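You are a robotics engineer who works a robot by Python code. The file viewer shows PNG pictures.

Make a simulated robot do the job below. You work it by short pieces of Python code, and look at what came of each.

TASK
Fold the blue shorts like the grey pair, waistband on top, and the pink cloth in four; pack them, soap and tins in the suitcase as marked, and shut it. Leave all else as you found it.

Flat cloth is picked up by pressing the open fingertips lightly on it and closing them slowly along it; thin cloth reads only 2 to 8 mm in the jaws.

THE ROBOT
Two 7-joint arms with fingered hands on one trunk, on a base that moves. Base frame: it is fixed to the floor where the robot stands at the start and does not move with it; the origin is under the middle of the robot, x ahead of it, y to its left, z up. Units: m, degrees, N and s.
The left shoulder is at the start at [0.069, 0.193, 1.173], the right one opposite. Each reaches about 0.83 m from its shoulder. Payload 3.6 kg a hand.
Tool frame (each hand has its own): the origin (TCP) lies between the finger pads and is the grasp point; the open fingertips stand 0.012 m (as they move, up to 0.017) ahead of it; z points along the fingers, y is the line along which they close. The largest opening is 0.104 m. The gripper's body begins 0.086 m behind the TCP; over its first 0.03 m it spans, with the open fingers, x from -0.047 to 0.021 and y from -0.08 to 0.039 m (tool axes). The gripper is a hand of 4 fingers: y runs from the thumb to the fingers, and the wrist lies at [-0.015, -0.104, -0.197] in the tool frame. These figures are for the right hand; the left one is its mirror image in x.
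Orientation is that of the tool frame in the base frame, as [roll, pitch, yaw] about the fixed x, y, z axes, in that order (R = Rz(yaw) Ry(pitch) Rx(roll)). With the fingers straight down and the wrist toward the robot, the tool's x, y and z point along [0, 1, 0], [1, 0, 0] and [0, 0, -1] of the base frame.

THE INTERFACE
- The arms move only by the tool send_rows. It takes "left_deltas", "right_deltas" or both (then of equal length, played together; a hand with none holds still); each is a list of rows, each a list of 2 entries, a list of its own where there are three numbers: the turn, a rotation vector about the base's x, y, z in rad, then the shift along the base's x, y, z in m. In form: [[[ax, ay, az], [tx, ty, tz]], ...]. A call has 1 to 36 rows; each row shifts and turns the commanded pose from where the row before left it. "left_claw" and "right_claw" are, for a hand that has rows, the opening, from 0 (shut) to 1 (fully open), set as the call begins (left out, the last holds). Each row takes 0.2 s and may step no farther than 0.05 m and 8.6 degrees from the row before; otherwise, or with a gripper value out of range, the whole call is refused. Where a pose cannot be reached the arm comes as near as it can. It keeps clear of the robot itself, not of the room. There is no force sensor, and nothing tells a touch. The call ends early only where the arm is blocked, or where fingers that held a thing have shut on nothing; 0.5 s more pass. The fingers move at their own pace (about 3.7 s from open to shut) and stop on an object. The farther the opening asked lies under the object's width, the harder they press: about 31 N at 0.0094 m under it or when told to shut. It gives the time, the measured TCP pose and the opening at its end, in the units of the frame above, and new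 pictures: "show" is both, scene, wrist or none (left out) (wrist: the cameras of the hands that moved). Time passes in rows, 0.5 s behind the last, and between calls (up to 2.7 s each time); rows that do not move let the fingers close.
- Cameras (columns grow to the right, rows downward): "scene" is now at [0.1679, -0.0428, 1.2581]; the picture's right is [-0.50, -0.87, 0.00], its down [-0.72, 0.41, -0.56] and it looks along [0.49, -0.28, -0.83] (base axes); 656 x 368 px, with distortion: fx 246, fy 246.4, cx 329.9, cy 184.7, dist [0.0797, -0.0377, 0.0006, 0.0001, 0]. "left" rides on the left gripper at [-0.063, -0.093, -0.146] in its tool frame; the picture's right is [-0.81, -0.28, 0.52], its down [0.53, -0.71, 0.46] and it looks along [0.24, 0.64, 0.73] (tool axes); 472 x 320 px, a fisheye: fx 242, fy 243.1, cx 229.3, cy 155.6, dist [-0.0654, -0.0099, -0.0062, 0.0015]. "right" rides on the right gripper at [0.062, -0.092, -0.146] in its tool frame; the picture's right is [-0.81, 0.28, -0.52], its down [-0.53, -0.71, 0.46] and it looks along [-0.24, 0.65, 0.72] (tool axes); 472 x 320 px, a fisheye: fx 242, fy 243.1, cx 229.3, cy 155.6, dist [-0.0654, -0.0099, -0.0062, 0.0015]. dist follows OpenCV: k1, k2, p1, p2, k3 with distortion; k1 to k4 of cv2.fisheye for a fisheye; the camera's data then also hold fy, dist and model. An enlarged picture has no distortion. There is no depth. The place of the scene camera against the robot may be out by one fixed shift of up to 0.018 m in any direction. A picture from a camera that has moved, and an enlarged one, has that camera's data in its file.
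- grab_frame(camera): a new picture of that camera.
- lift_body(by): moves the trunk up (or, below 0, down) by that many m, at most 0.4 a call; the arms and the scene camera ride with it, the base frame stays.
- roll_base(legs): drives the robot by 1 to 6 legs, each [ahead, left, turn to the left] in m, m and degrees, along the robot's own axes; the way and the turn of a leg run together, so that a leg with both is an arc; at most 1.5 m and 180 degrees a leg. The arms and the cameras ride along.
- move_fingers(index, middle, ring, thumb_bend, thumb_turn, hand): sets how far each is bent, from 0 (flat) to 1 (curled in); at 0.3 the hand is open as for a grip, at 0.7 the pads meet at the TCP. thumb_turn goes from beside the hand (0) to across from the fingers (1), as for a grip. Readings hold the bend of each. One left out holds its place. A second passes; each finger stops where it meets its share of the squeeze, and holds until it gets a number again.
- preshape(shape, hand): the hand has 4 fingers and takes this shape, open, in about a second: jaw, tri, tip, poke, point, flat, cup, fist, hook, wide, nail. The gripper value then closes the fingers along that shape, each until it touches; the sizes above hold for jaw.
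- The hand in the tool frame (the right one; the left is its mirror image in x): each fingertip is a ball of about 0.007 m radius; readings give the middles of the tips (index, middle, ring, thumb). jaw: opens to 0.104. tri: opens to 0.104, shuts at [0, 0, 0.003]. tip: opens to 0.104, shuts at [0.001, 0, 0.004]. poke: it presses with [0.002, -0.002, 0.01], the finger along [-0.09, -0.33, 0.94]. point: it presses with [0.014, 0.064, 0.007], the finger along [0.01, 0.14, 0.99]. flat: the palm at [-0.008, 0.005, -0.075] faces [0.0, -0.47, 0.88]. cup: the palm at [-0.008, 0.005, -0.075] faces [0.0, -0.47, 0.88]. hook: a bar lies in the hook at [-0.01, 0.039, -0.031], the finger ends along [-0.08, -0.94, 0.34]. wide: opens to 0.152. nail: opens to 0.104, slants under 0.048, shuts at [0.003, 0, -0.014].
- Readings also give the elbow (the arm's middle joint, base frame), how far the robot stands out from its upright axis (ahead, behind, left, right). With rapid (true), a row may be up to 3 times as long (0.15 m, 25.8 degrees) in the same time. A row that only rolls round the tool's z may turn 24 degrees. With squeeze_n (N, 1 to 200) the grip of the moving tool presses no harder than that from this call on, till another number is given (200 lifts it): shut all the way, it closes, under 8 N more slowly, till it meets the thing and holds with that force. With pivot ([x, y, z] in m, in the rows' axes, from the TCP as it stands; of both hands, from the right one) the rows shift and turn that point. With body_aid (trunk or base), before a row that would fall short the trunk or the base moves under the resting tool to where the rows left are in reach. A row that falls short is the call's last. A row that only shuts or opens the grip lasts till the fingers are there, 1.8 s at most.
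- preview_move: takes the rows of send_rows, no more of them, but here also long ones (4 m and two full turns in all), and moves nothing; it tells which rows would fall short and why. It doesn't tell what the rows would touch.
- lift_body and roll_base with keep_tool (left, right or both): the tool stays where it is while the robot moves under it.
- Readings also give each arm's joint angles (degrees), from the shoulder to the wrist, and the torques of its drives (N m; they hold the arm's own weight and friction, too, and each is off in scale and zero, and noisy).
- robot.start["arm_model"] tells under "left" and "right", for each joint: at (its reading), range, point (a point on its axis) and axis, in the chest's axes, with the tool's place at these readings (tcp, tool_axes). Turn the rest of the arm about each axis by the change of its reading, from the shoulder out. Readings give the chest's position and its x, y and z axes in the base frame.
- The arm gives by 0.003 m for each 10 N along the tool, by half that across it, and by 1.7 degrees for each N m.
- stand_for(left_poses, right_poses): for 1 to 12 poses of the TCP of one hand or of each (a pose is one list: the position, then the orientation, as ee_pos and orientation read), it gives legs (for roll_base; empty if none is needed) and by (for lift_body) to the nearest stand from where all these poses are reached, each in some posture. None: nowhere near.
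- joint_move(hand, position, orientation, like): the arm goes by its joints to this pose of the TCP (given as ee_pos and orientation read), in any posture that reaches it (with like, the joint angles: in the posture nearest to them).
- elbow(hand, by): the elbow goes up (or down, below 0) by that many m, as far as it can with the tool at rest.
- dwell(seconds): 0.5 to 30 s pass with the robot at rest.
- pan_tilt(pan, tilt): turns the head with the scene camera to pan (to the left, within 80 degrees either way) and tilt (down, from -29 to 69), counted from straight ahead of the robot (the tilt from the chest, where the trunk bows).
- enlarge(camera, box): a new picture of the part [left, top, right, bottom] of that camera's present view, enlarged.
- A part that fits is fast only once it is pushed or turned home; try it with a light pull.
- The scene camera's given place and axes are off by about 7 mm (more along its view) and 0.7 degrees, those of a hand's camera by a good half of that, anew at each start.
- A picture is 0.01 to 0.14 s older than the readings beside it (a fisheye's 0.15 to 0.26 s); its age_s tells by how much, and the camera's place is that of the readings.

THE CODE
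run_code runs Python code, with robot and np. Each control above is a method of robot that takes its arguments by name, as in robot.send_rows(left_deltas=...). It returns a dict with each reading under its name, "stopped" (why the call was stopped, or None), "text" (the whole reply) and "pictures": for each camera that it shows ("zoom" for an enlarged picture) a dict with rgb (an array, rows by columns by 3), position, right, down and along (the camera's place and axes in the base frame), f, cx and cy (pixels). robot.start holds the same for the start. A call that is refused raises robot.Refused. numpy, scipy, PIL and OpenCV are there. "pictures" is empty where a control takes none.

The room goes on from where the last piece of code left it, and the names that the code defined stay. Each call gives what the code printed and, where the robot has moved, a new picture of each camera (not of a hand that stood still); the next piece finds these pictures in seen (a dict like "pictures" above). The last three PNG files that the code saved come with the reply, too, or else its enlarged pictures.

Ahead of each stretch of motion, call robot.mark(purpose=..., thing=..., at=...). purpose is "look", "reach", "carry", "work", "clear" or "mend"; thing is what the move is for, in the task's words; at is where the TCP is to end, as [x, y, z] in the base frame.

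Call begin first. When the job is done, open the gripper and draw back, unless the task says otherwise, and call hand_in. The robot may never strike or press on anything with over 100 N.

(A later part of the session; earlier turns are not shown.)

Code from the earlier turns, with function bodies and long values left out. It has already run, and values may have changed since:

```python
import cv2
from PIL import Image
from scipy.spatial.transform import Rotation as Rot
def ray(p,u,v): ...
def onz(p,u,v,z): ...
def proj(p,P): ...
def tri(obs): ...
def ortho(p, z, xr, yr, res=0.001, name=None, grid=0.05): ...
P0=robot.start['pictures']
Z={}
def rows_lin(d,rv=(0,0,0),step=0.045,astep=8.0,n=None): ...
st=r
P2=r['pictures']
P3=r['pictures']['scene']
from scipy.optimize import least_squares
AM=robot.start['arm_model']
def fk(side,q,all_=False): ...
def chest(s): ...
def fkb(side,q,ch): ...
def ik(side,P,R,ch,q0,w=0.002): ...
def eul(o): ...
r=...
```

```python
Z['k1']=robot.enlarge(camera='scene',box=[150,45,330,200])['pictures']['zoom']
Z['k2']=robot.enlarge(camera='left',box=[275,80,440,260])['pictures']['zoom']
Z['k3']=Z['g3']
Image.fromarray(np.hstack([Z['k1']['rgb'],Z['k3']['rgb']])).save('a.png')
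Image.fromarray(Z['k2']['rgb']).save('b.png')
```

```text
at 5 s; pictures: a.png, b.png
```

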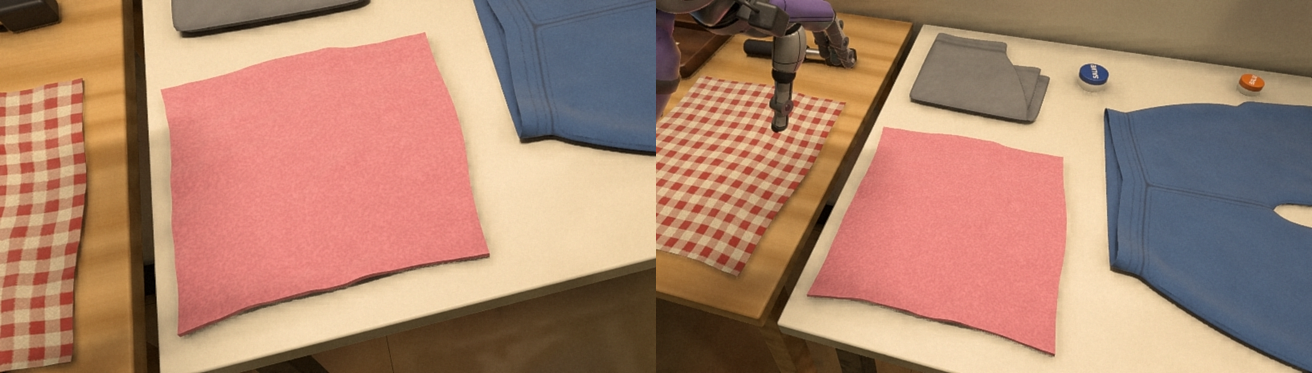

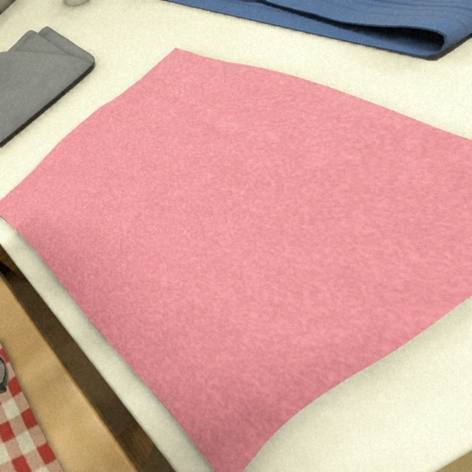

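```python
L2=P2['left']
OBS=[ # (cam, pic, name, u, v)
('scene',Z['k1'],'pFL',160.5,89),('scene',Z['k1'],'pFR',425.5,32),('scene',Z['k1'],'pNR',489,254),('scene',Z['k1'],'pNL',178.5,333),
('scene',Z['k3'],'pFL',227.5,127),('scene',Z['k3'],'pFR',407.5,156),('scene',Z['k3'],'pNR',399,353),('scene',Z['k3'],'pNL',152,294),('scene',Z['k3'],'wF',449,109),
('scene',Z['c1'],'wF',277,40),('scene',Z['c1'],'ni',559,81),('scene',Z['c1'],'fi',538,52),('scene',Z['c1'],'g1',206,26),('scene',Z['c1'],'g2',191,18),
('scene',Z['g1'],'g1',419,221),('scene',Z['g1'],'g2',396,201),('scene',Z['g1'],'wF',560,302),('scene',Z['g1'],'salve',532.5,208),('scene',Z['g1'],'tFL',96,87),
('scene',Z['k3'],'tFL',265,25),('scene',Z['k3'],'tNL',121,324),
('scene',Z['s0_shorts'],'pFR',65,285),('scene',Z['s0_shorts'],'wF',76,191),('scene',Z['s0_shorts'],'fo',290,46),('scene',Z['s0_shorts'],'fi',377,116),('scene',Z['s0_shorts'],'ni',410,141),('scene',Z['s0_shorts'],'balm',207.5,59),
('scene',Z['k3'],'balm',595.5,79.5),
('scene',P0['scene'],'pNR',241,244),('scene',P0['scene'],'pNL',90,350),
('right',Z['s3'],'pFL',94,198),('right',Z['s3'],'pFR',335,339),('right',Z['s3'],'pNR',184,434),('right',Z['s3'],'wF',404,336),('right',Z['s3'],'salve',407,311),
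('right',Z['c3'],'pFR',143,152),('right',Z['c3'],'wF',222,147),('right',Z['c3'],'fo',390,233),('right',Z['c3'],'fi',381,287),('right',Z['c3'],'ni',377,308),('right',Z['c3'],'salve',228,118),('right',Z['c3'],'balm',353,194),
('left',Z['s5'],'pFR',407,176),('left',Z['s5'],'pFL',254,309),('left',Z['s5'],'wF',399,97),('left',Z['s5'],'salve',367.5,80),
('left',Z['k2'],'pFR',176.5,48),('left',Z['c2'],'pFL',255,241),('left',Z['c2'],'pNL',336,336),('left',Z['c2'],'tNL',344,367),('left',Z['c2'],'fi',431,87),
('left',Z['g2'],'g1',293,138),('left',Z['g2'],'g2',260,145.5),('left',Z['g2'],'salve',356.5,43),
('left',P0['left'],'pNR',350,315),('left',P0['left'],'fo',323,2),('left',P0['left'],'ni',409,37),('left',P0['left'],'balm',284,16),
]
CAL={'scene':np.zeros(9),'left':np.zeros(9),'right':np.zeros(9)}
def corr(p,c):
    q=dict(p);B=np.array([p['right'],p['down'],p['along']]).T
    B2=B@Rot.from_rotvec(c[:3]).as_matrix()
    q['right'],q['down'],q['along']=B2.T
    q['position']=np.array(p['position'])+B@c[3:6]+c[6:9]
    return q
def bundle(OBS,extra=None):
    names=sorted({o[2] for o in OBS})
    X0=[tri([(o[1],o[3],o[4]) for o in OBS if o[2]==n])[0] for n in names]
    def f(x):
        c={'scene':x[:9],'left':np.r_[x[9:15],0,0,0],'right':np.r_[x[15:21],0,0,0]}
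        X=dict(zip(names,x[21:].reshape(-1,3)));res=[]
        for cam,p,n,u,v in OBS:
            res+=list((proj(corr(p,c[cam]),X[n])[0]-[u,v])/1.0)
        res+=list(x[:3]/np.radians(0.45))+list(x[3:6]/[0.004,0.004,0.006])+list(x[6:9]/0.007)
        for k in (9,15): res+=list(x[k:k+3]/np.radians(0.25))+list(x[k+3:k+6]/[0.002,0.002,0.003])
        zs=np.array([X[n][2] for n in ['pFL','pFR','pNL','pNR']]);res+=list((zs-zs.mean())/0.001)
        if extra: res+=extra(X)
        return np.array(res)
    s=least_squares(f,np.r_[np.zeros(21),np.ravel(X0)],loss='soft_l1',x_scale=0.01)
    x=s.x
    return {'scene':x[:9],'left':np.r_[x[9:15],0,0,0],'right':np.r_[x[15:21],0,0,0]},dict(zip(names,x[21:].reshape(-1,3))),s
CAL,X,s=bundle(OBS)
print(CAL)
for n in X: print(n,X[n])
rr=s.fun[:2*len(OBS)].reshape(-1,2)
print([(o[0],o[2],np.round(e,1).tolist()) for o,e in zip(OBS,rr) if np.abs(e).max()>1.5], rr.std())
cov=np.linalg.inv(s.jac.T@s.jac);print(np.sqrt(np.diag(cov))[21:].reshape(-1,3).mean(0))
```

```text
{'scene': array([0., 0., 0., 0., 0., 0., 0., 0., 0.]), 'left': array([0., 0., 0., 0., 0., 0., 0., 0., 0.]), 'right': array([0., 0., 0., 0., 0., 0., 0., 0., 0.])}
balm [ 0.9329 -0.1662  0.8065]
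fi [ 0.7491 -0.3087  0.786 ]
fo [ 0.9228 -0.2724  0.7957]
g1 [0.8523 0.1275 0.7724]
g2 [0.8656 0.1473 0.7749]
ni [ 0.6839 -0.3162  0.7931]
pFL [0.613  0.3159 0.7929]
pFR [0.6661 0.0681 0.7894]
pNL [0.3607 0.2683 0.7908]
pNR [0.4093 0.017  0.7962]
salve [0.852  0.0642 0.8052]
tFL [0.1885 0.0443 1.2846]
tNL [0.3244 0.284  0.7748]
wF [0.7795 0.0289 0.7998]
[('scene', 'pFR', [-1.9, 1.1]), ('scene', 'pNR', [-0.4, -2.0]), ('scene', 'pFL', [-2.5, -1.5]), ('scene', 'pFR', [-4.8, 0.2]), ('scene', 'pNR', [-4.0, -0.6]), ('scene', 'pNL', [-3.9, -1.7]), ('scene', 'ni', [-4.4, 0.2]), ('scene', 'fi', [-3.0, -1.2]), ('scene', 'g1', [2.1, 1.6]), ('scene', 'g2', [2.6, 2.2]), ('scene', 'g1', [-5.3, 1.1]), ('scene', 'g2', [-5.8, -0.6]), ('scene', 'wF', [-2.9, -1.1]), ('scene', 'salve', [-11.5, 0.4]), ('scene', 'tFL', [-3.0, 0.9]), ('scene', 'tNL', [-3.7, 0.4]), ('scene', 'pFR', [2.1, -0.4]), ('scene', 'ni', [-2.0, 0.3]), ('scene', 'balm', [-3.4, 0.9]), ('scene', 'pNR', [0.2, -1.6]), ('scene', 'pNL', [1.8, -0.3]), ('right', 'pFL', [0.9, 2.2]), ('right', 'pFR', [1.1, 1.8]), ('right', 'pNR', [-4.2, 2.2]), ('right', 'wF', [-1.6, 0.2]), ('right', 'salve', [0.8, 2.3]), ('right', 'fi', [0.1, 2.9]), ('right', 'ni', [0.7, 2.6]), ('right', 'salve', [0.2, 1.9]), ('left', 'pFR', [-1.0, -2.0]), ('left', 'wF', [1.4, -3.1]), ('left', 'salve', [-1.9, -1.1]), ('left', 'pFR', [3.1, -5.3]), ('left', 'tNL', [0.5, -2.6]), ('left', 'fi', [1.4, -2.7]), ('left', 'g1', [-1.6, -4.8]), ('left', 'g2', [-1.2, -4.6]), ('left', 'salve', [4.3, -10.0]), ('left', 'pNR', [2.3, -1.4]), ('left', 'ni', [0.9, -1.9]), ('left', 'balm', [0.4, -2.0])] 2.4155087072140935
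code13:47: RuntimeWarning: invalid value encountered in sqrt
  cov=np.linalg.inv(s.jac.T@s.jac);print(np.sqrt(np.diag(cov))[21:].reshape(-1,3).mean(0))
[nan nan nan]
at 5 s; pictures: none, as the robot has not moved
```

```python
OBS=[o for o in OBS if o[2]!='tFL']
CAL,X,s=bundle(OBS)
print(CAL)
for n in X: print(n,X[n])
rr=s.fun[:2*len(OBS)].reshape(-1,2)
print([(o[0],o[2],np.round(e,1).tolist()) for o,e in zip(OBS,rr) if np.abs(e).max()>1.5], rr.std())
cov=np.linalg.inv(s.jac.T@s.jac);print(np.sqrt(np.diag(cov))[21:].reshape(-1,3).mean(0))
```

```text
{'scene': array([ 0.005 ,  0.0008,  0.0018, -0.001 , -0.0047,  0.0015, -0.003 ,
        0.0039, -0.0053]), 'left': array([ 0.0091, -0.0017, -0.0032, -0.0014, -0.0009,  0.0015,  0.    ,
        0.    ,  0.    ]), 'right': array([-0.0048,  0.003 ,  0.0028,  0.0004,  0.0017, -0.0007,  0.    ,
        0.    ,  0.    ])}
balm [ 0.9525 -0.1689  0.7973]
fi [ 0.753  -0.3099  0.7851]
fo [ 0.94   -0.278   0.7886]
g1 [0.8467 0.1302 0.7805]
g2 [0.8605 0.1494 0.7822]
ni [ 0.6897 -0.3194  0.7893]
pFL [0.62   0.3216 0.7882]
pFR [0.6718 0.0697 0.7866]
pNL [0.3644 0.2715 0.7883]
pNR [0.4145 0.0206 0.7882]
salve [0.8623 0.0648 0.8019]
tNL [0.328  0.2865 0.7779]
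wF [0.7972 0.0335 0.7879]
[('scene', 'fi', [0.4, -2.2]), ('right', 'pFR', [-0.7, -1.9]), ('left', 'pNR', [-0.5, -1.6])] 0.6391891185694162
[0.0044 0.0028 0.004 ]
at 5 s; pictures: none, as the robot has not moved
```

```python
TH=np.radians(10.0)
RT=Rot.from_rotvec([0,0,TH]).as_matrix()
def B(p): return RT@np.array(p,float)      # table -> base
def T(p): return RT.T@np.array(p,float)    # base -> table
def C(p,cam): return corr(p,CAL[cam])
def tp(p,cam,u,v,z): return T(onz(C(p,cam),u,v,z))
def orthoT(p,cam,z,ur,vr,res=0.001,name=None,grid=0.05):
    q=C(p,cam)
    for k in ['position','right','down','along']: q[k]=T(q[k])
    return ortho(q,z,ur,vr,res,name,grid)
for n in X: print(n,T(X[n]))
print('case bl bottom',tp(Z['s0_case'],'scene',100,226,0.78),[tp(Z['s0_case'],'scene',97,160,z) for z in (0.85,0.86,0.87)])
def Rdown(yaw=0,tilt=0):
    # tool orientation (base frame): yaw about z from table u; tilt>0: fingers point toward tool +y (wrist drops back)
    return RT@Rot.from_euler('z',yaw,degrees=True).as_matrix()@Rot.from_euler('y',-tilt,degrees=True).as_matrix()@np.array([[0,1,0],[1,0,0],[0,0,-1.]]).T
def chest_at(u0,v0,hd=10,dz=0):
    Rz=Rot.from_euler('z',hd,degrees=True).as_matrix();c,Cx=chest(robot.start)
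    return B([u0,v0,dz])+Rz@c,Rz@Cx
for u0 in (0.12,0.15,0.18):
    ch=chest_at(u0,-0.27);print('u0',u0)
    for sd,pp in [('right',[(0.85,-0.41,0.79,0),(0.66,-0.41,0.96,15),(0.46,-0.41,0.81,30),(0.46,-0.41,0.81,45)]),('left',[(0.765,-0.13,0.79,0),(0.65,-0.13,0.89,15),(0.54,-0.13,0.81,30),(0.54,-0.13,0.81,45)])]:
        q=[60,30,-20,60,20,-70,30]
        for u,v,z,t in pp:
            q,e,a,pts=ik(sd,B([u,v,z]),Rdown(0,t),ch,q)
            print(sd,(u,v,z,t),np.round(q),round(e,4),round(a,1),'elbow',T(pts[3]),'wrist',T(pts[5]))
orthoT(Z['sh1'],'scene',0.788,(0.38,0.98),(-0.6,0.0),res=0.0007,name='a.png');
orthoT(Z['s0_shorts'],'scene',0.788,(0.38,0.98),(-0.6,0.0),res=0.0007,name='b.png');
```

```text
balm [ 0.9087 -0.3318  0.7973]
fi [ 0.6877 -0.4359  0.7851]
fo [ 0.8774 -0.437   0.7886]
g1 [ 0.8564 -0.0188  0.7805]
g2 [ 0.8733 -0.0023  0.7822]
ni [ 0.6238 -0.4343  0.7893]
pFL [0.6664 0.2091 0.7882]
pFR [ 0.6737 -0.048   0.7866]
pNL [0.406  0.2041 0.7883]
pNR [ 0.4118 -0.0516  0.7882]
salve [ 0.8604 -0.0859  0.8019]
tNL [0.3728 0.2252 0.7779]
wF [ 0.7909 -0.1054  0.7879]
case bl bottom [ 0.7538 -0.5058  0.78  ] [array([ 0.7597, -0.5106,  0.85  ]), array([ 0.7449, -0.4997,  0.86  ]), array([ 0.73  , -0.4888,  0.87  ])]
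u0 0.12
right (0.85, -0.41, 0.79, 0) [ 84.   5. -29.  37.  17. -53.  16.] 0.0 0.0 elbow [ 0.4625 -0.476   1.0202] wrist [ 0.7456 -0.425   0.9873]
right (0.66, -0.41, 0.96, 15) [ 55.  21. -22. 126.   8. -95.  29.] 0.0 0.0 elbow [ 0.3503 -0.5626  0.9235] wrist [ 0.5081 -0.425   1.1236]
right (0.46, -0.41, 0.81, 30) [  2.  43. -40. 140. -51. -60.  73.] 0.0 0.0 elbow [ 0.1036 -0.6605  0.9458] wrist [ 0.2709 -0.4249  0.9287]
right (0.46, -0.41, 0.81, 45) [  1.  43. -46. 130. -80. -58.  96.] 0.0 0.0 elbow [ 0.0974 -0.6618  0.9493] wrist [ 0.2467 -0.4249  0.8757]
left (0.765, -0.13, 0.79, 0) [ 66.  16. -31.  76.  15. -69.  27.] 0.0 0.0 elbow [ 0.3954 -0.0056  0.9481] wrist [ 0.6606 -0.115   0.9873]
left (0.65, -0.13, 0.89, 15) [ 46.  26. -26. 124.   5. -83.  36.] 0.0 0.0 elbow [0.3058 0.0472 0.9101] wrist [ 0.4981 -0.115   1.0536]
left (0.54, -0.13, 0.81, 30) [ 10.  30. -28. 133. -33. -52.  54.] 0.0 0.0 elbow [0.1279 0.0677 0.9022] wrist [ 0.3509 -0.115   0.9287]
left (0.54, -0.13, 0.81, 45) [  3.  28. -28. 125. -67. -38.  80.] 0.0 0.0 elbow [0.0959 0.0573 0.9059] wrist [ 0.3266 -0.115   0.8757]
u0 0.15
right (0.85, -0.41, 0.79, 0) [ 76.  10. -31.  55.  16. -61.  21.] 0.0 0.0 elbow [ 0.4665 -0.502   0.9846] wrist [ 0.7456 -0.425   0.9873]
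right (0.66, -0.41, 0.96, 15) [ 53.  24. -23. 133.   9. -98.  33.] 0.0 0.0 elbow [ 0.3671 -0.5774  0.9218] wrist [ 0.5081 -0.425   1.1236]
right (0.46, -0.41, 0.81, 30) [  6.  50. -53. 142. -58. -68.  82.] 0.0 0.0 elbow [ 0.1554 -0.6879  0.9648] wrist [ 0.2709 -0.4249  0.9286]
right (0.46, -0.41, 0.81, 45) [  5.  49. -58. 131. -83. -68.  99.] 0.0 0.0 elbow [ 0.1485 -0.6832  0.9621] wrist [ 0.2467 -0.4249  0.8756]
left (0.765, -0.13, 0.79, 0) [ 61.  19. -31.  86.  14. -73.  29.] 0.0 0.0 elbow [0.404  0.0086 0.935 ] wrist [ 0.6606 -0.115   0.9873]
left (0.65, -0.13, 0.89, 15) [ 43.  28. -27. 130.   3. -85.  38.] 0.0 0.0 elbow [0.3168 0.057  0.9073] wrist [ 0.4981 -0.115   1.0536]
left (0.54, -0.13, 0.81, 30) [  6.  35. -32. 136. -39. -54.  61.] 0.0 0.0 elbow [0.1436 0.0868 0.9171] wrist [ 0.3509 -0.115   0.9287]
left (0.54, -0.13, 0.81, 45) [  2.  35. -35. 128. -73. -46.  88.] 0.0 0.0 elbow [0.1257 0.0878 0.9238] wrist [ 0.3266 -0.115   0.8757]
u0 0.18
right (0.85, -0.41, 0.79, 0) [ 70.  14. -31.  68.  16. -66.  24.] 0.0 0.0 elbow [ 0.4736 -0.521   0.9622] wrist [ 0.7456 -0.425   0.9873]
right (0.66, -0.41, 0.96, 15) [  50.   26.  -24.  139.    9. -101.   35.] 0.0 0.0 elbow [ 0.3834 -0.5874  0.9188] wrist [ 0.5081 -0.425   1.1236]
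right (0.46, -0.41, 0.81, 30) [  7.  54. -62. 143. -65. -73.  87.] 0.0 0.0 elbow [ 0.1885 -0.6984  0.9758] wrist [ 0.2709 -0.4249  0.9286]
right (0.46, -0.41, 0.81, 45) [  6.  52. -66. 132. -88. -75. 101.] 0.0 0.0 elbow [ 0.182  -0.691   0.9694] wrist [ 0.2467 -0.4249  0.8756]
left (0.765, -0.13, 0.79, 0) [ 56.  21. -31.  94.  14. -76.  32.] 0.0 0.0 elbow [0.4129 0.0213 0.9246] wrist [ 0.6606 -0.115   0.9873]
left (0.65, -0.13, 0.89, 15) [ 39.  30. -27. 136.   2. -87.  39.] 0.0 0.0 elbow [0.3272 0.0659 0.9054] wrist [ 0.4981 -0.115   1.0536]
left (0.54, -0.13, 0.81, 30) [  3.  40. -37. 139. -46. -57.  68.] 0.0 0.0 elbow [0.1668 0.1083 0.9345] wrist [ 0.3509 -0.115   0.9287]
left (0.54, -0.13, 0.81, 45) [  1.  41. -42. 129. -77. -53.  93.] 0.0 0.0 elbow [0.1574 0.1109 0.94  ] wrist [ 0.3266 -0.115   0.8757]
at 5 s; pictures: a.png, b.png
```

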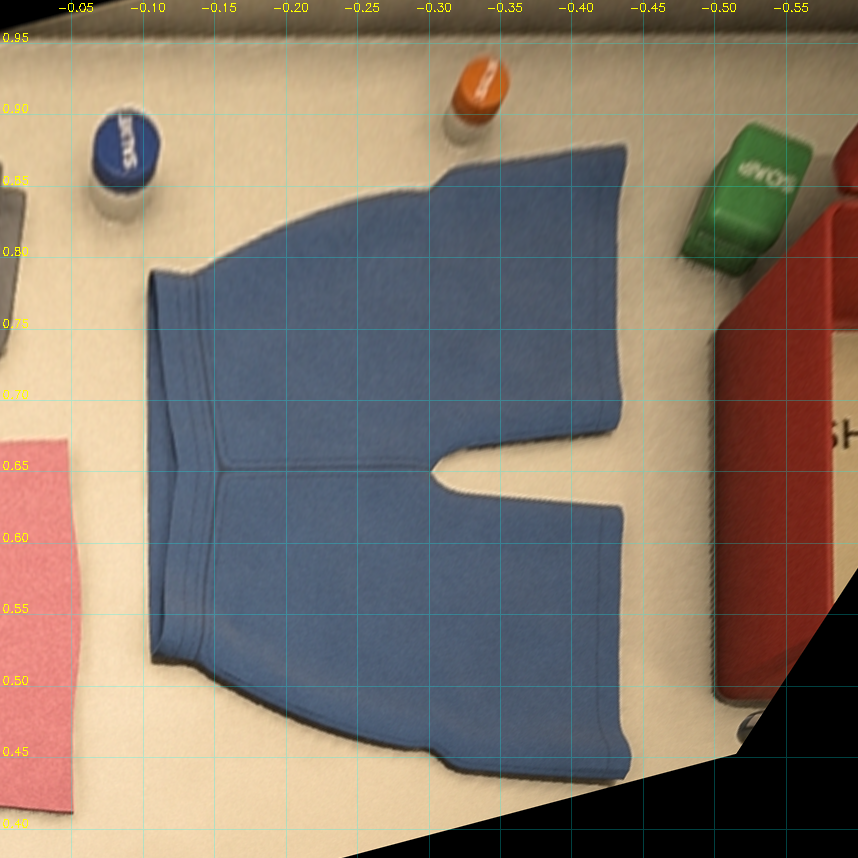

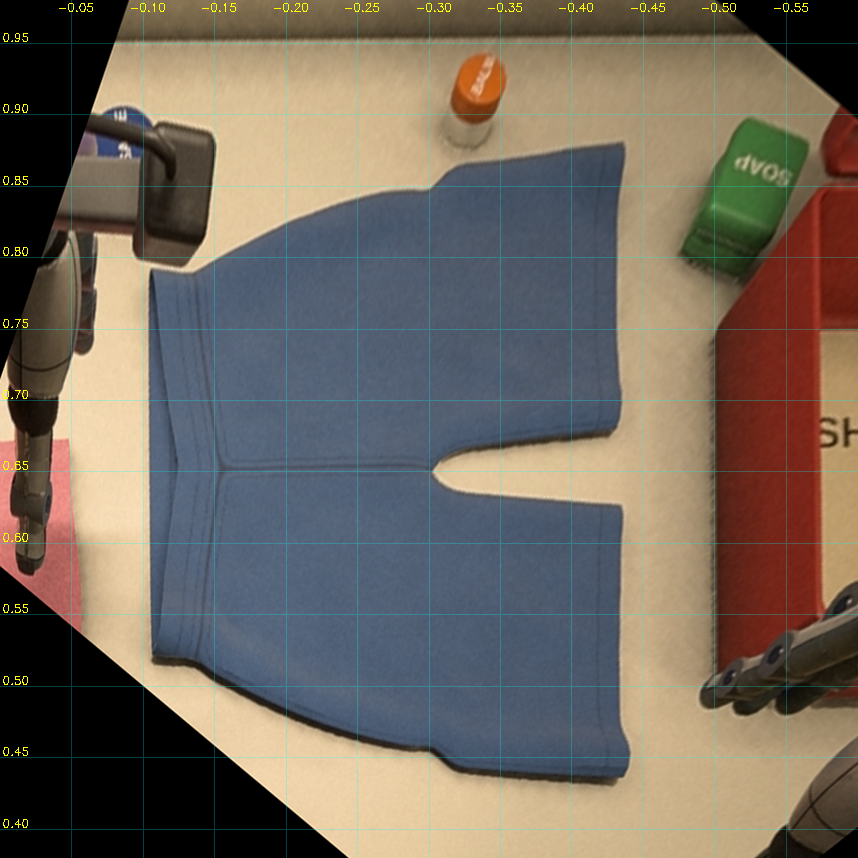

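```python
def leg_to(s,u,v,hd=10.0):
    x,y,h=s['robot x, y, heading'];tg=B([u,v,0])[:2]
    d=Rot.from_euler('z',-h,degrees=True).as_matrix()[:2,:2]@(tg-[x,y])
    a=np.radians(hd-h)
    if abs(a)>1e-3:
        d=Rot.from_euler('z',-a/2).as_matrix()[:2,:2]@d/(np.sin(a/2)/(a/2))
    return [float(d[0]),float(d[1]),float(hd-h)]
def brief(r):
    global st
    st=r
    print('t',r.get('clock'),'stopped',r.get('stopped'))
    for sd in ('left','right'):
        Rm=RT.T@eul(r[sd+'_orientation'])
        print(sd,'T',T(r[sd+'_ee_pos']),'ori',r[sd+'_orientation'],'open',r[sd+'_opening'],'q',r[sd+'_joint angles'],'elbowT',T(r[sd+'_elbow']))
    x,y,h=r['robot x, y, heading'];print('base',T([x,y,0])[:2],h,'out',r['stands out'])
robot.mark(purpose='reach',thing='blue shorts',at=list(B([0.85,-0.41,0.80])))
lg=leg_to(st,0.13,-0.27);print(lg)
r=robot.roll_base(legs=[lg]);brief(r)
r=robot.pan_tilt(pan=-8,tilt=52);brief(r)
PA=r['pictures']['scene']
print(r['text'])
orthoT(PA,'scene',0.788,(0.33,1.0),(-1.05,0.25),res=0.001,name='a.png');
```

```text
[0.1544551499166178, -0.25531014376746786, 9.9]
t 7.8 stopped None
left T [0.6315 0.0654 0.9503] ori [-179.9, -0.1, 99.9] open 0.1036 q [48.1, 44.7, 2.7, 116.9, 43.5, -94.8, 16.7] elbowT [0.3037 0.1445 0.976 ]
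right T [ 0.5147 -0.5616  0.9445] ori [180.0, 0.0, 99.9] open 0.1036 q [29.2, 108.9, -18.9, 143.6, 47.9, -46.6, 74.1] elbowT [ 0.2235 -0.7594  1.266 ]
base [ 0.1288 -0.2718] 9.9 out [0.58, 0.26, 0.49, 0.57]
t 8.9 stopped None
left T [0.6318 0.0646 0.9503] ori [-179.9, -0.1, 99.9] open 0.1036 q [48.1, 44.7, 2.7, 116.9, 43.5, -94.8, 16.7] elbowT [0.3037 0.1445 0.976 ]
right T [ 0.5152 -0.5624  0.9442] ori [180.0, 0.0, 99.9] open 0.1036 q [29.2, 108.9, -18.9, 143.6, 47.9, -46.7, 74.1] elbowT [ 0.2235 -0.7594  1.266 ]
base [ 0.1289 -0.2721] 9.9 out [0.58, 0.26, 0.49, 0.57]
clock: 8.9
left_ee_pos: [0.611, 0.1733, 0.9503]
left_orientation: [-179.9, -0.1, 99.9]
left_opening: 0.1036
left_shape: jaw
left_bend: [0.3, 0.3, 0.3, 0.3, 0.97]
left_fingertips: [[-0.0063, 0.0586, 0.0029], [0.011, 0.059, 0.0033], [0.028, 0.0601, 0.0001], [-0.0007, -0.0587, 0.0021]]
left_joint angles: [48.1, 44.7, 2.7, 116.9, 43.5, -94.8, 16.7]
left_joint torques: [12.32, 6.17, 3.85, 4.94, -0.07, 0.69, 0.07]
left_elbow: [0.274, 0.195, 0.976]
right_ee_pos: [0.605, -0.4644, 0.9442]
right_orientation: [180.0, 0.0, 99.9]
right_opening: 0.1036
right_shape: jaw
right_bend: [0.3, 0.3, 0.3, 0.3, 0.97]
right_fingertips: [[0.0061, 0.0585, 0.0033], [-0.0105, 0.0591, 0.0041], [-0.0278, 0.0581, -0.0004], [0.0002, -0.0599, 0.002]]
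right_joint angles: [29.2, 108.9, -18.9, 143.6, 47.9, -46.7, 74.1]
right_joint torques: [6.17, 8.98, 4.81, 0.47, -0.24, 0.29, 0.23]
right_elbow: [0.352, -0.709, 1.266]
trunk travel left (down, up): [-0.406, 0.13]
robot x, y, heading: [0.1742, -0.2456, 9.9]
stands out: [0.58, 0.26, 0.49, 0.57]
chest position: [0.2253, -0.2331, 1.1824]
chest axes: [[0.8719, 0.1518, -0.4655], [-0.1715, 0.9852, 0.0], [0.4586, 0.0798, 0.8851]]
head pan, tilt: [-8.1, 52.0]
at 9 s; pictures: scene, right, left, a.png
```

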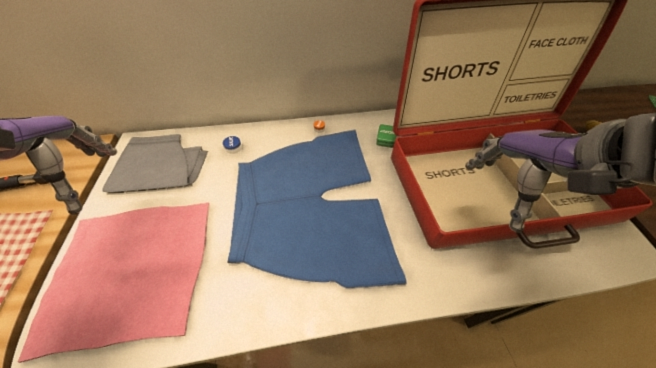

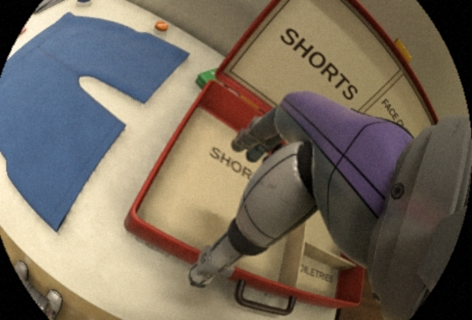

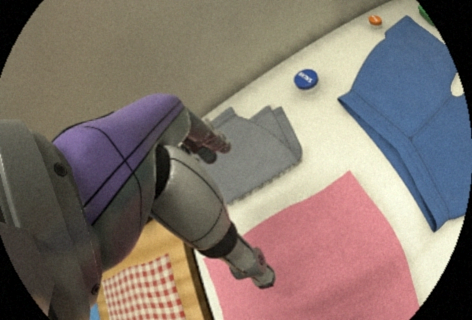

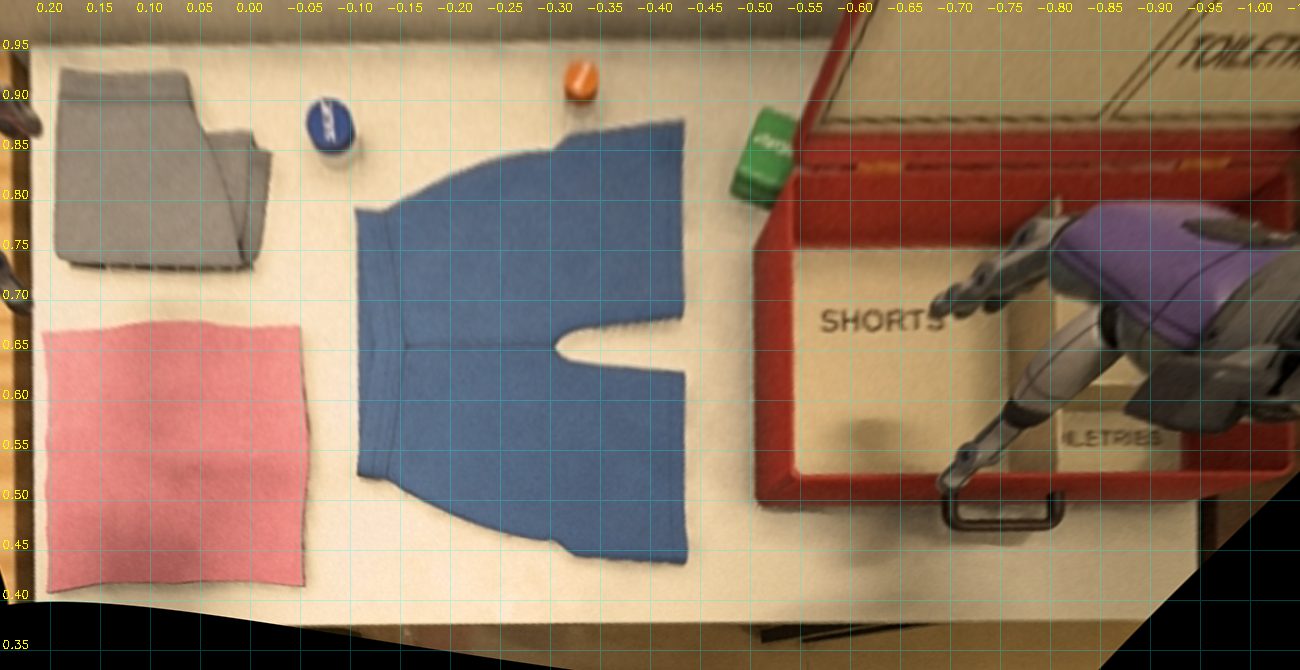

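```python
Z['a1']=robot.enlarge(camera='scene',box=[170,110,430,300])['pictures']['zoom']
Z['a2']=robot.enlarge(camera='left',box=[250,5,440,195])['pictures']['zoom']
Z['a3']=robot.enlarge(camera='right',box=[50,0,220,170])['pictures']['zoom']
```

```text
at 9 s; pictures: 033_zoom.png, 034_zoom.png, 035_zoom.png
```

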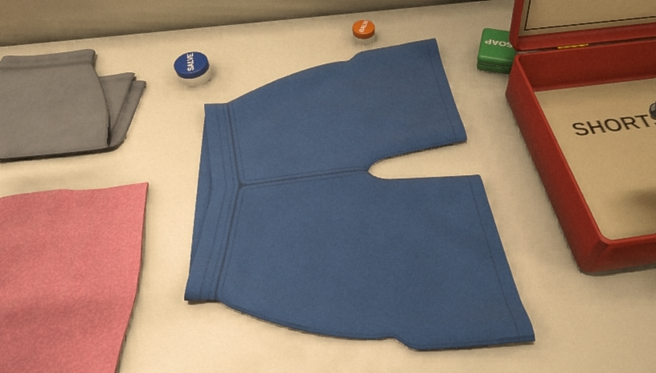

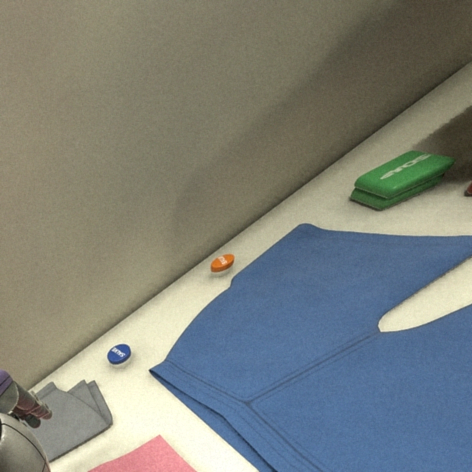

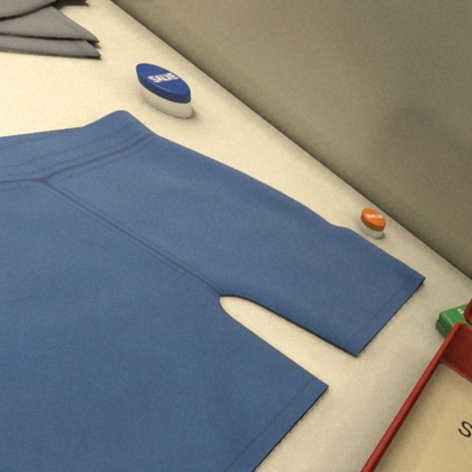

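```python
Z['a4']=robot.enlarge(camera='scene',box=[370,100,656,270])['pictures']['zoom']
Z['a5']=robot.enlarge(camera='right',box=[330,20,440,130])['pictures']['zoom']
Z['a6']=robot.enlarge(camera='right',box=[200,200,380,320])['pictures']['zoom']
```

```text
at 9 s; pictures: 036_zoom.png, 037_zoom.png, 038_zoom.png
```

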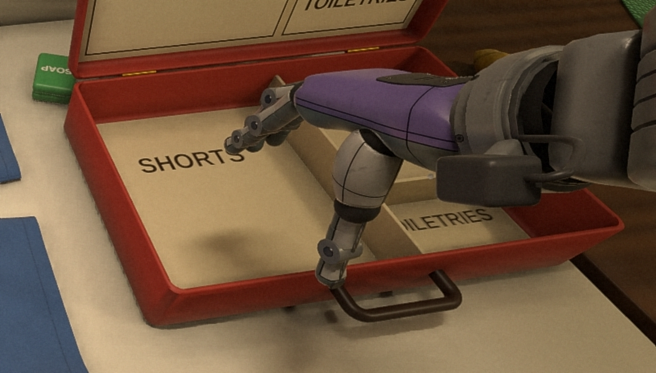

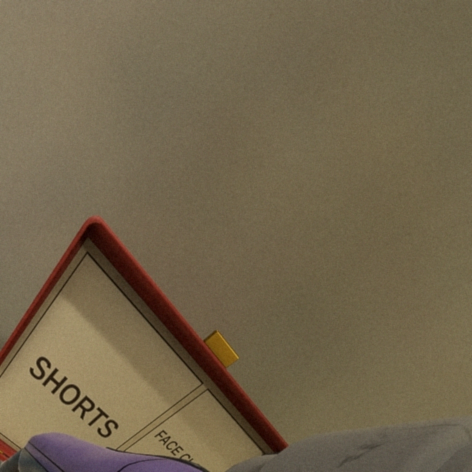

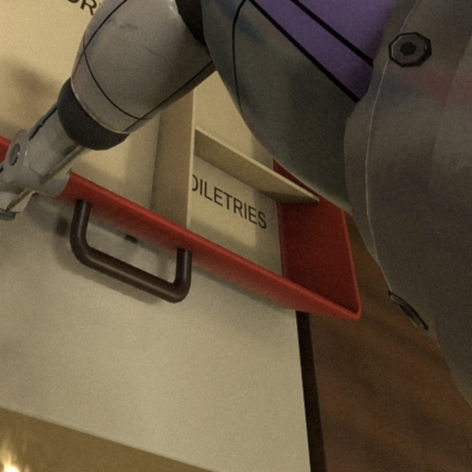

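```python
OBS+=[('scene',Z['a1'],'pFR',148,182.5),('scene',Z['a1'],'wF',204.5,103.5),('scene',Z['a1'],'fo',435.5,38.5),('scene',Z['a1'],'ni',480,175.5),('scene',Z['a1'],'salve',191,63),('scene',Z['a1'],'balm',364,27),('scene',Z['a1'],'g1',146,81),('scene',Z['a1'],'g2',134.5,73),('scene',Z['a1'],'seam',240.5,185),
('left',Z['a2'],'pFR',159.5,434),('left',Z['a2'],'wF',149,370),('left',Z['a2'],'fo',302,223),('left',Z['a2'],'salve',119,352.5),('left',Z['a2'],'balm',222.5,262),('left',Z['a2'],'seam',247,403),
('right',Z['a3'],'fo',425,277),('right',Z['a3'],'ni',328.5,386),('right',Z['a3'],'salve',163,78),('right',Z['a3'],'balm',373.5,217),('right',Z['a3'],'seam',43,180),
('scene',Z['s0_shorts'],'seam',179,241),('scene',Z['c1'],'seam',340,107.5),('right',Z['c3'],'seam',219,204),
('scene',PA,'pFL',79,221),('scene',PA,'pNR',185,334),('scene',PA,'pNL',20,361)]
CAL,X,s=bundle(OBS)
print(CAL)
for n in X: print(n,T(X[n]))
rr=s.fun[:2*len(OBS)].reshape(-1,2)
print([(o[0],o[2],np.round(e,1).tolist()) for o,e in zip(OBS,rr) if np.abs(e).max()>1.5], rr.std())
cov=np.linalg.inv(s.jac.T@s.jac);print(np.sqrt(np.diag(cov))[21:].reshape(-1,3).mean(0))
orthoT(Z['a1'],'scene',0.788,(0.38,0.98),(-0.6,0.0),res=0.0007,name='a.png');
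```

```text
{'scene': array([ 0.0039, -0.0002,  0.0018, -0.0004, -0.0054,  0.0017, -0.004 ,
        0.0049, -0.0024]), 'left': array([ 0.0119, -0.0023, -0.0023, -0.0028, -0.0002,  0.0012,  0.    ,
        0.    ,  0.    ]), 'right': array([-0.0007,  0.0035,  0.0022,  0.0004,  0.0023, -0.0002,  0.    ,
        0.    ,  0.    ])}
balm [ 0.9058 -0.3298  0.8008]
fi [ 0.6877 -0.4351  0.7868]
fo [ 0.8719 -0.4329  0.7948]
g1 [ 0.8551 -0.0174  0.7833]
g2 [ 0.871  -0.0006  0.7858]
ni [ 0.626  -0.4345  0.7896]
pFL [0.6683 0.2116 0.7879]
pFR [ 0.6751 -0.0473  0.787 ]
pNL [0.4071 0.2067 0.7877]
pNR [ 0.4131 -0.051   0.7875]
salve [ 0.8589 -0.0845  0.8048]
seam [ 0.6559 -0.156   0.7876]
tNL [0.3732 0.2274 0.7774]
wF [ 0.7917 -0.1045  0.7892]
[('scene', 'fi', [0.3, -2.3]), ('scene', 'pFR', [1.8, -0.6]), ('right', 'pFR', [-0.4, -2.0]), ('left', 'pNL', [-1.6, 0.1]), ('left', 'pNR', [-0.1, -2.6]), ('scene', 'pNL', [-1.7, 0.8])] 0.6926876591808478
[0.0024 0.0025 0.0029]
at 9 s; pictures: a.png
```

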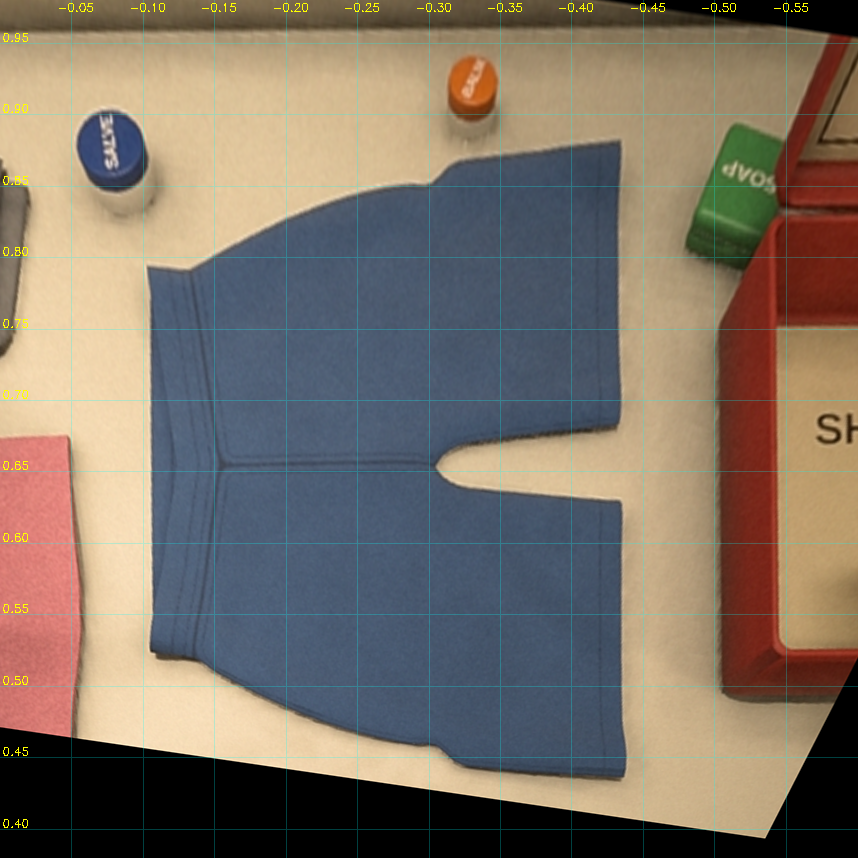

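```python
from scipy.interpolate import PchipInterpolator
from scipy.spatial.transform import Slerp
cmd={}
def sync(r=None,sides=('left','right')):
    r=r or st
    for sd in sides: cmd[sd]=(np.array(r[sd+'_ee_pos']),eul(r[sd+'_orientation']))
def path(sd,wps,n=None,step=0.04,astep=7.5,ease=True):
    # wps: [(pos in table axes, R base or None)], smooth curve from the commanded pose
    Ps=[T(cmd[sd][0])];Rs=[cmd[sd][1]]
    for p,R in wps: Ps.append(np.array(p,float));Rs.append(Rs[-1] if R is None else R)
    Ps=np.array(Ps);Rr=Rot.from_matrix(Rs)
    seg=[max(np.linalg.norm(Ps[i+1]-Ps[i])/step,np.degrees((Rr[i+1]*Rr[i].inv()).magnitude())/astep,1e-3) for i in range(len(Ps)-1)]
    t=np.r_[0,np.cumsum(seg)]
    if n is None: n=int(np.ceil(t[-1]*(1.18 if ease else 1)))+(1 if ease else 0)
    s=np.linspace(0,1,n+1)[1:]
    if ease and n>2:
        w=np.ones(n);w[0]=0.55;w[-1]=0.4
        if n>5: w[-2]=0.8
        s=np.cumsum(w)/w.sum()
    s=np.clip(s*t[-1],0,t[-1])
    pp=PchipInterpolator(t,Ps)(s) if len(Ps)>2 else Ps[0]+np.outer(s/t[-1],Ps[1]-Ps[0])
    rr=Slerp(t,Rr)(s).as_matrix()
    return [(B(p),r) for p,r in zip(pp,rr)]
def to_rows(sd,poses):
    p0,R0=cmd[sd];rows=[]
    for p,R in poses:
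        rows.append([Rot.from_matrix(R@R0.T).as_rotvec().tolist(),(p-p0).tolist()]);p0,R0=p,R
    return rows
def both(wl,wr,**k):
    n=max(len(path('left',wl,**k)),len(path('right',wr,**k)))
    return path('left',wl,n=n,**k),path('right',wr,n=n,**k)
def pv(left=None,right=None):
    a={}
    if left: a['left_deltas']=to_rows('left',left)
    if right: a['right_deltas']=to_rows('right',right)
    r=robot.preview_move(**a);print(r['text']);return r
def go(left=None,right=None,lc=None,rc=None,quiet=False,**k):
    a={}
    if left: a['left_deltas']=to_rows('left',left)
    if right: a['right_deltas']=to_rows('right',right)
    if lc is not None: a['left_claw']=lc
    if rc is not None: a['right_claw']=rc
    r=robot.send_rows(**a,**k)
    global st;st=r
    for sd,ps in (('left',left),('right',right)):
        if ps:
            cmd[sd]=ps[-1]
            e=T(np.array(r[sd+'_ee_pos'])-ps[-1][0]);ea=np.degrees(T(Rot.from_matrix(eul(r[sd+'_orientation'])@ps[-1][1].T).as_rotvec()))
            print(sd,'T',T(r[sd+'_ee_pos']),'err mm',np.round(e*1000,1),'deg',np.round(ea,1),'open',r[sd+'_opening'],'bend',r[sd+'_bend'])
            if not quiet: print('   q',r[sd+'_joint angles'],'tau',r[sd+'_joint torques'],'elbow',T(r[sd+'_elbow']),'tips',r[sd+'_fingertips'])
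    if r.get('stopped'): print('STOPPED',r['stopped'])
    print('t',r['clock'])
    return r
def tipsT(sd,r=None):
    r=r or st
    return np.array([T(np.array(r[sd+'_ee_pos'])+eul(r[sd+'_orientation'])@np.array(t)) for t in r[sd+'_fingertips']])
sync()
L,R=both([([0.72,-0.06,0.91],Rdown()),([0.7565,-0.132,0.818],Rdown())],
         [([0.62,-0.43,0.93],Rdown()),([0.78,-0.405,0.88],Rdown()),([0.8405,-0.405,0.818],Rdown())])
print(len(L));pv(L,R)
```

```text
14
every row is in reach
left fingertips at the last pose, as now bent (base frame): [[0.826, 0.006, 0.815], [0.824, 0.023, 0.814], [0.822, 0.04, 0.818], [0.71, -0.008, 0.816]]
right fingertips at the last pose, as now bent (base frame): [[0.954, -0.237, 0.815], [0.958, -0.253, 0.814], [0.961, -0.27, 0.818], [0.84, -0.263, 0.816]]
at 9 s; pictures: scene
```

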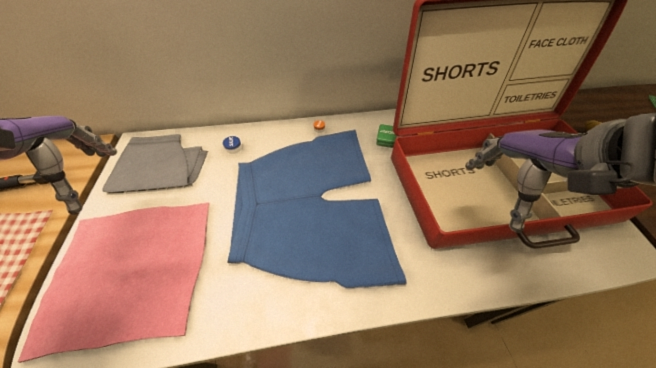

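```python
robot.mark(purpose='reach',thing='blue shorts, far waist corner and far hem',at=list(B([0.8405,-0.405,0.80])))
r=go(L,R,lc=0.44,rc=0.44,show='both')
print(tipsT('left'),tipsT('right'))
Z['h1']=robot.enlarge(camera='left',box=[170,90,340,260])['pictures']['zoom']
Z['h2']=robot.enlarge(camera='right',box=[130,90,300,260])['pictures']['zoom']
```

```text
left T [ 0.7564 -0.1319  0.8178] err mm [-0.1  0.1 -0.2] deg [ 0.2  0.1 -0.1] open 0.044 bend [0.53, 0.52, 0.52, 0.53, 1.0]
   q [63.6, 16.7, -28.9, 85.3, 14.3, -76.6, 26.6] tau [17.61, 0.78, 2.71, 8.24, -0.1, 0.64, 0.11] elbow [ 0.398  -0.0001  0.942 ] tips [[-0.0061, 0.0295, 0.0041], [0.011, 0.0305, 0.0037], [0.0271, 0.0309, -0.0005], [0.0006, -0.0311, 0.003]]
right T [ 0.8406 -0.4045  0.8182] err mm [0.1 0.5 0.2] deg [-0. -0.  0.] open 0.0451 bend [0.52, 0.52, 0.52, 0.53, 1.0]
   q [84.5, 15.1, -48.0, 53.8, 28.8, -59.9, 29.2] tau [18.65, -0.09, 3.64, 5.48, -0.12, 0.72, 0.27] elbow [ 0.4653 -0.5227  1.021 ] tips [[0.0055, 0.0297, 0.0045], [-0.0106, 0.03, 0.0041], [-0.027, 0.0304, -0.0003], [0.0002, -0.0316, 0.0028]]
t 12.8
[[ 0.7859 -0.1381  0.8136]
 [ 0.7869 -0.121   0.8141]
 [ 0.7873 -0.1049  0.8183]
 [ 0.7253 -0.1313  0.8149]] [[ 0.8703 -0.399   0.8137]
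 [ 0.8706 -0.4151  0.8141]
 [ 0.871  -0.4315  0.8185]
 [ 0.809  -0.4043  0.8154]]
at 13 s; pictures: scene, right, left, 042_zoom.png, 043_zoom.png
```

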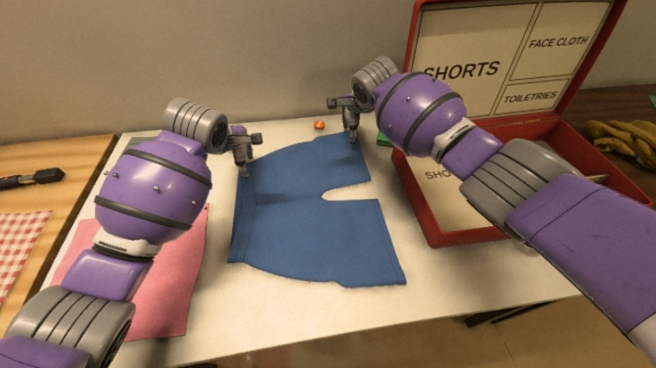

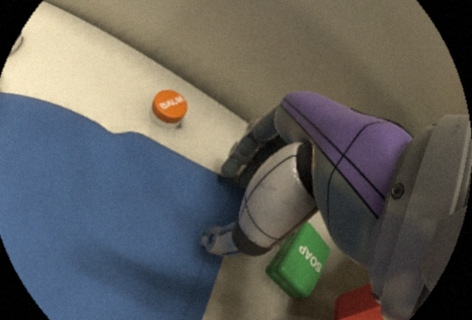

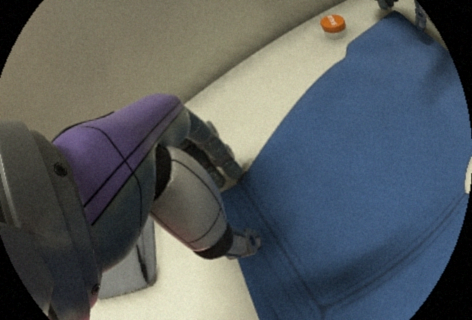

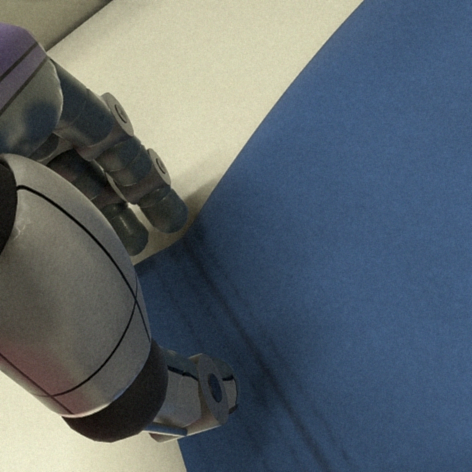

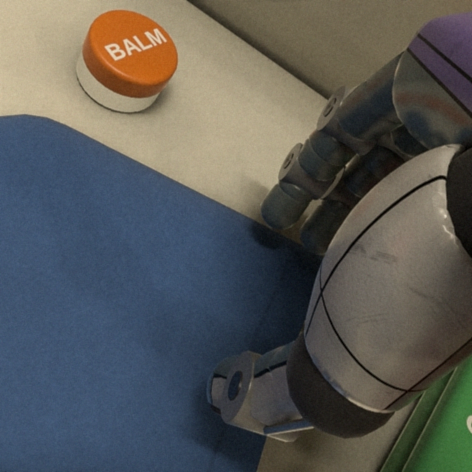

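```python
def marks(p,cam,ptsT,name,scale=2,cols=None):
    im=np.array(Image.fromarray(p['rgb']).resize((p['rgb'].shape[1]*scale,p['rgb'].shape[0]*scale),Image.BICUBIC))
    uv=proj(C(p,cam),[B(q) for q in ptsT])
    for i,(u,v) in enumerate(uv):
        cv2.circle(im,(int((u+.5)*scale),int((v+.5)*scale)),4,(255,0,0) if cols is None else cols[i],1)
    if name: Image.fromarray(im).save(name)
    return im
for sd,k,nm in (('left','h1','a.png'),('right','h2','b.png')):
    t=tipsT(sd);g=t.copy();g[:,2]=0.788
    marks(Z[k],sd,list(t)+list(g),nm,cols=[(255,0,0)]*4+[(0,255,0)]*4)
print(tri([(C(Z['h2'],'right'),131,46),(C(Z['a1'],'scene'),364,27),(C(Z['a2'],'left'),222.5,262),(C(seen['left'],'left'),333,22)]))
print('balm bottom front', [tp(Z['h2'],'right',115,112,z) for z in (0.778,0.783)])
```

```text
(array([ 0.9462, -0.1665,  0.8028]), [0.002, 0.0021, 0.0008, 0.0008])
balm bottom front [array([ 0.8929, -0.3339,  0.778 ]), array([ 0.8889, -0.3341,  0.783 ])]
at 13 s; pictures: a.png, b.png
```

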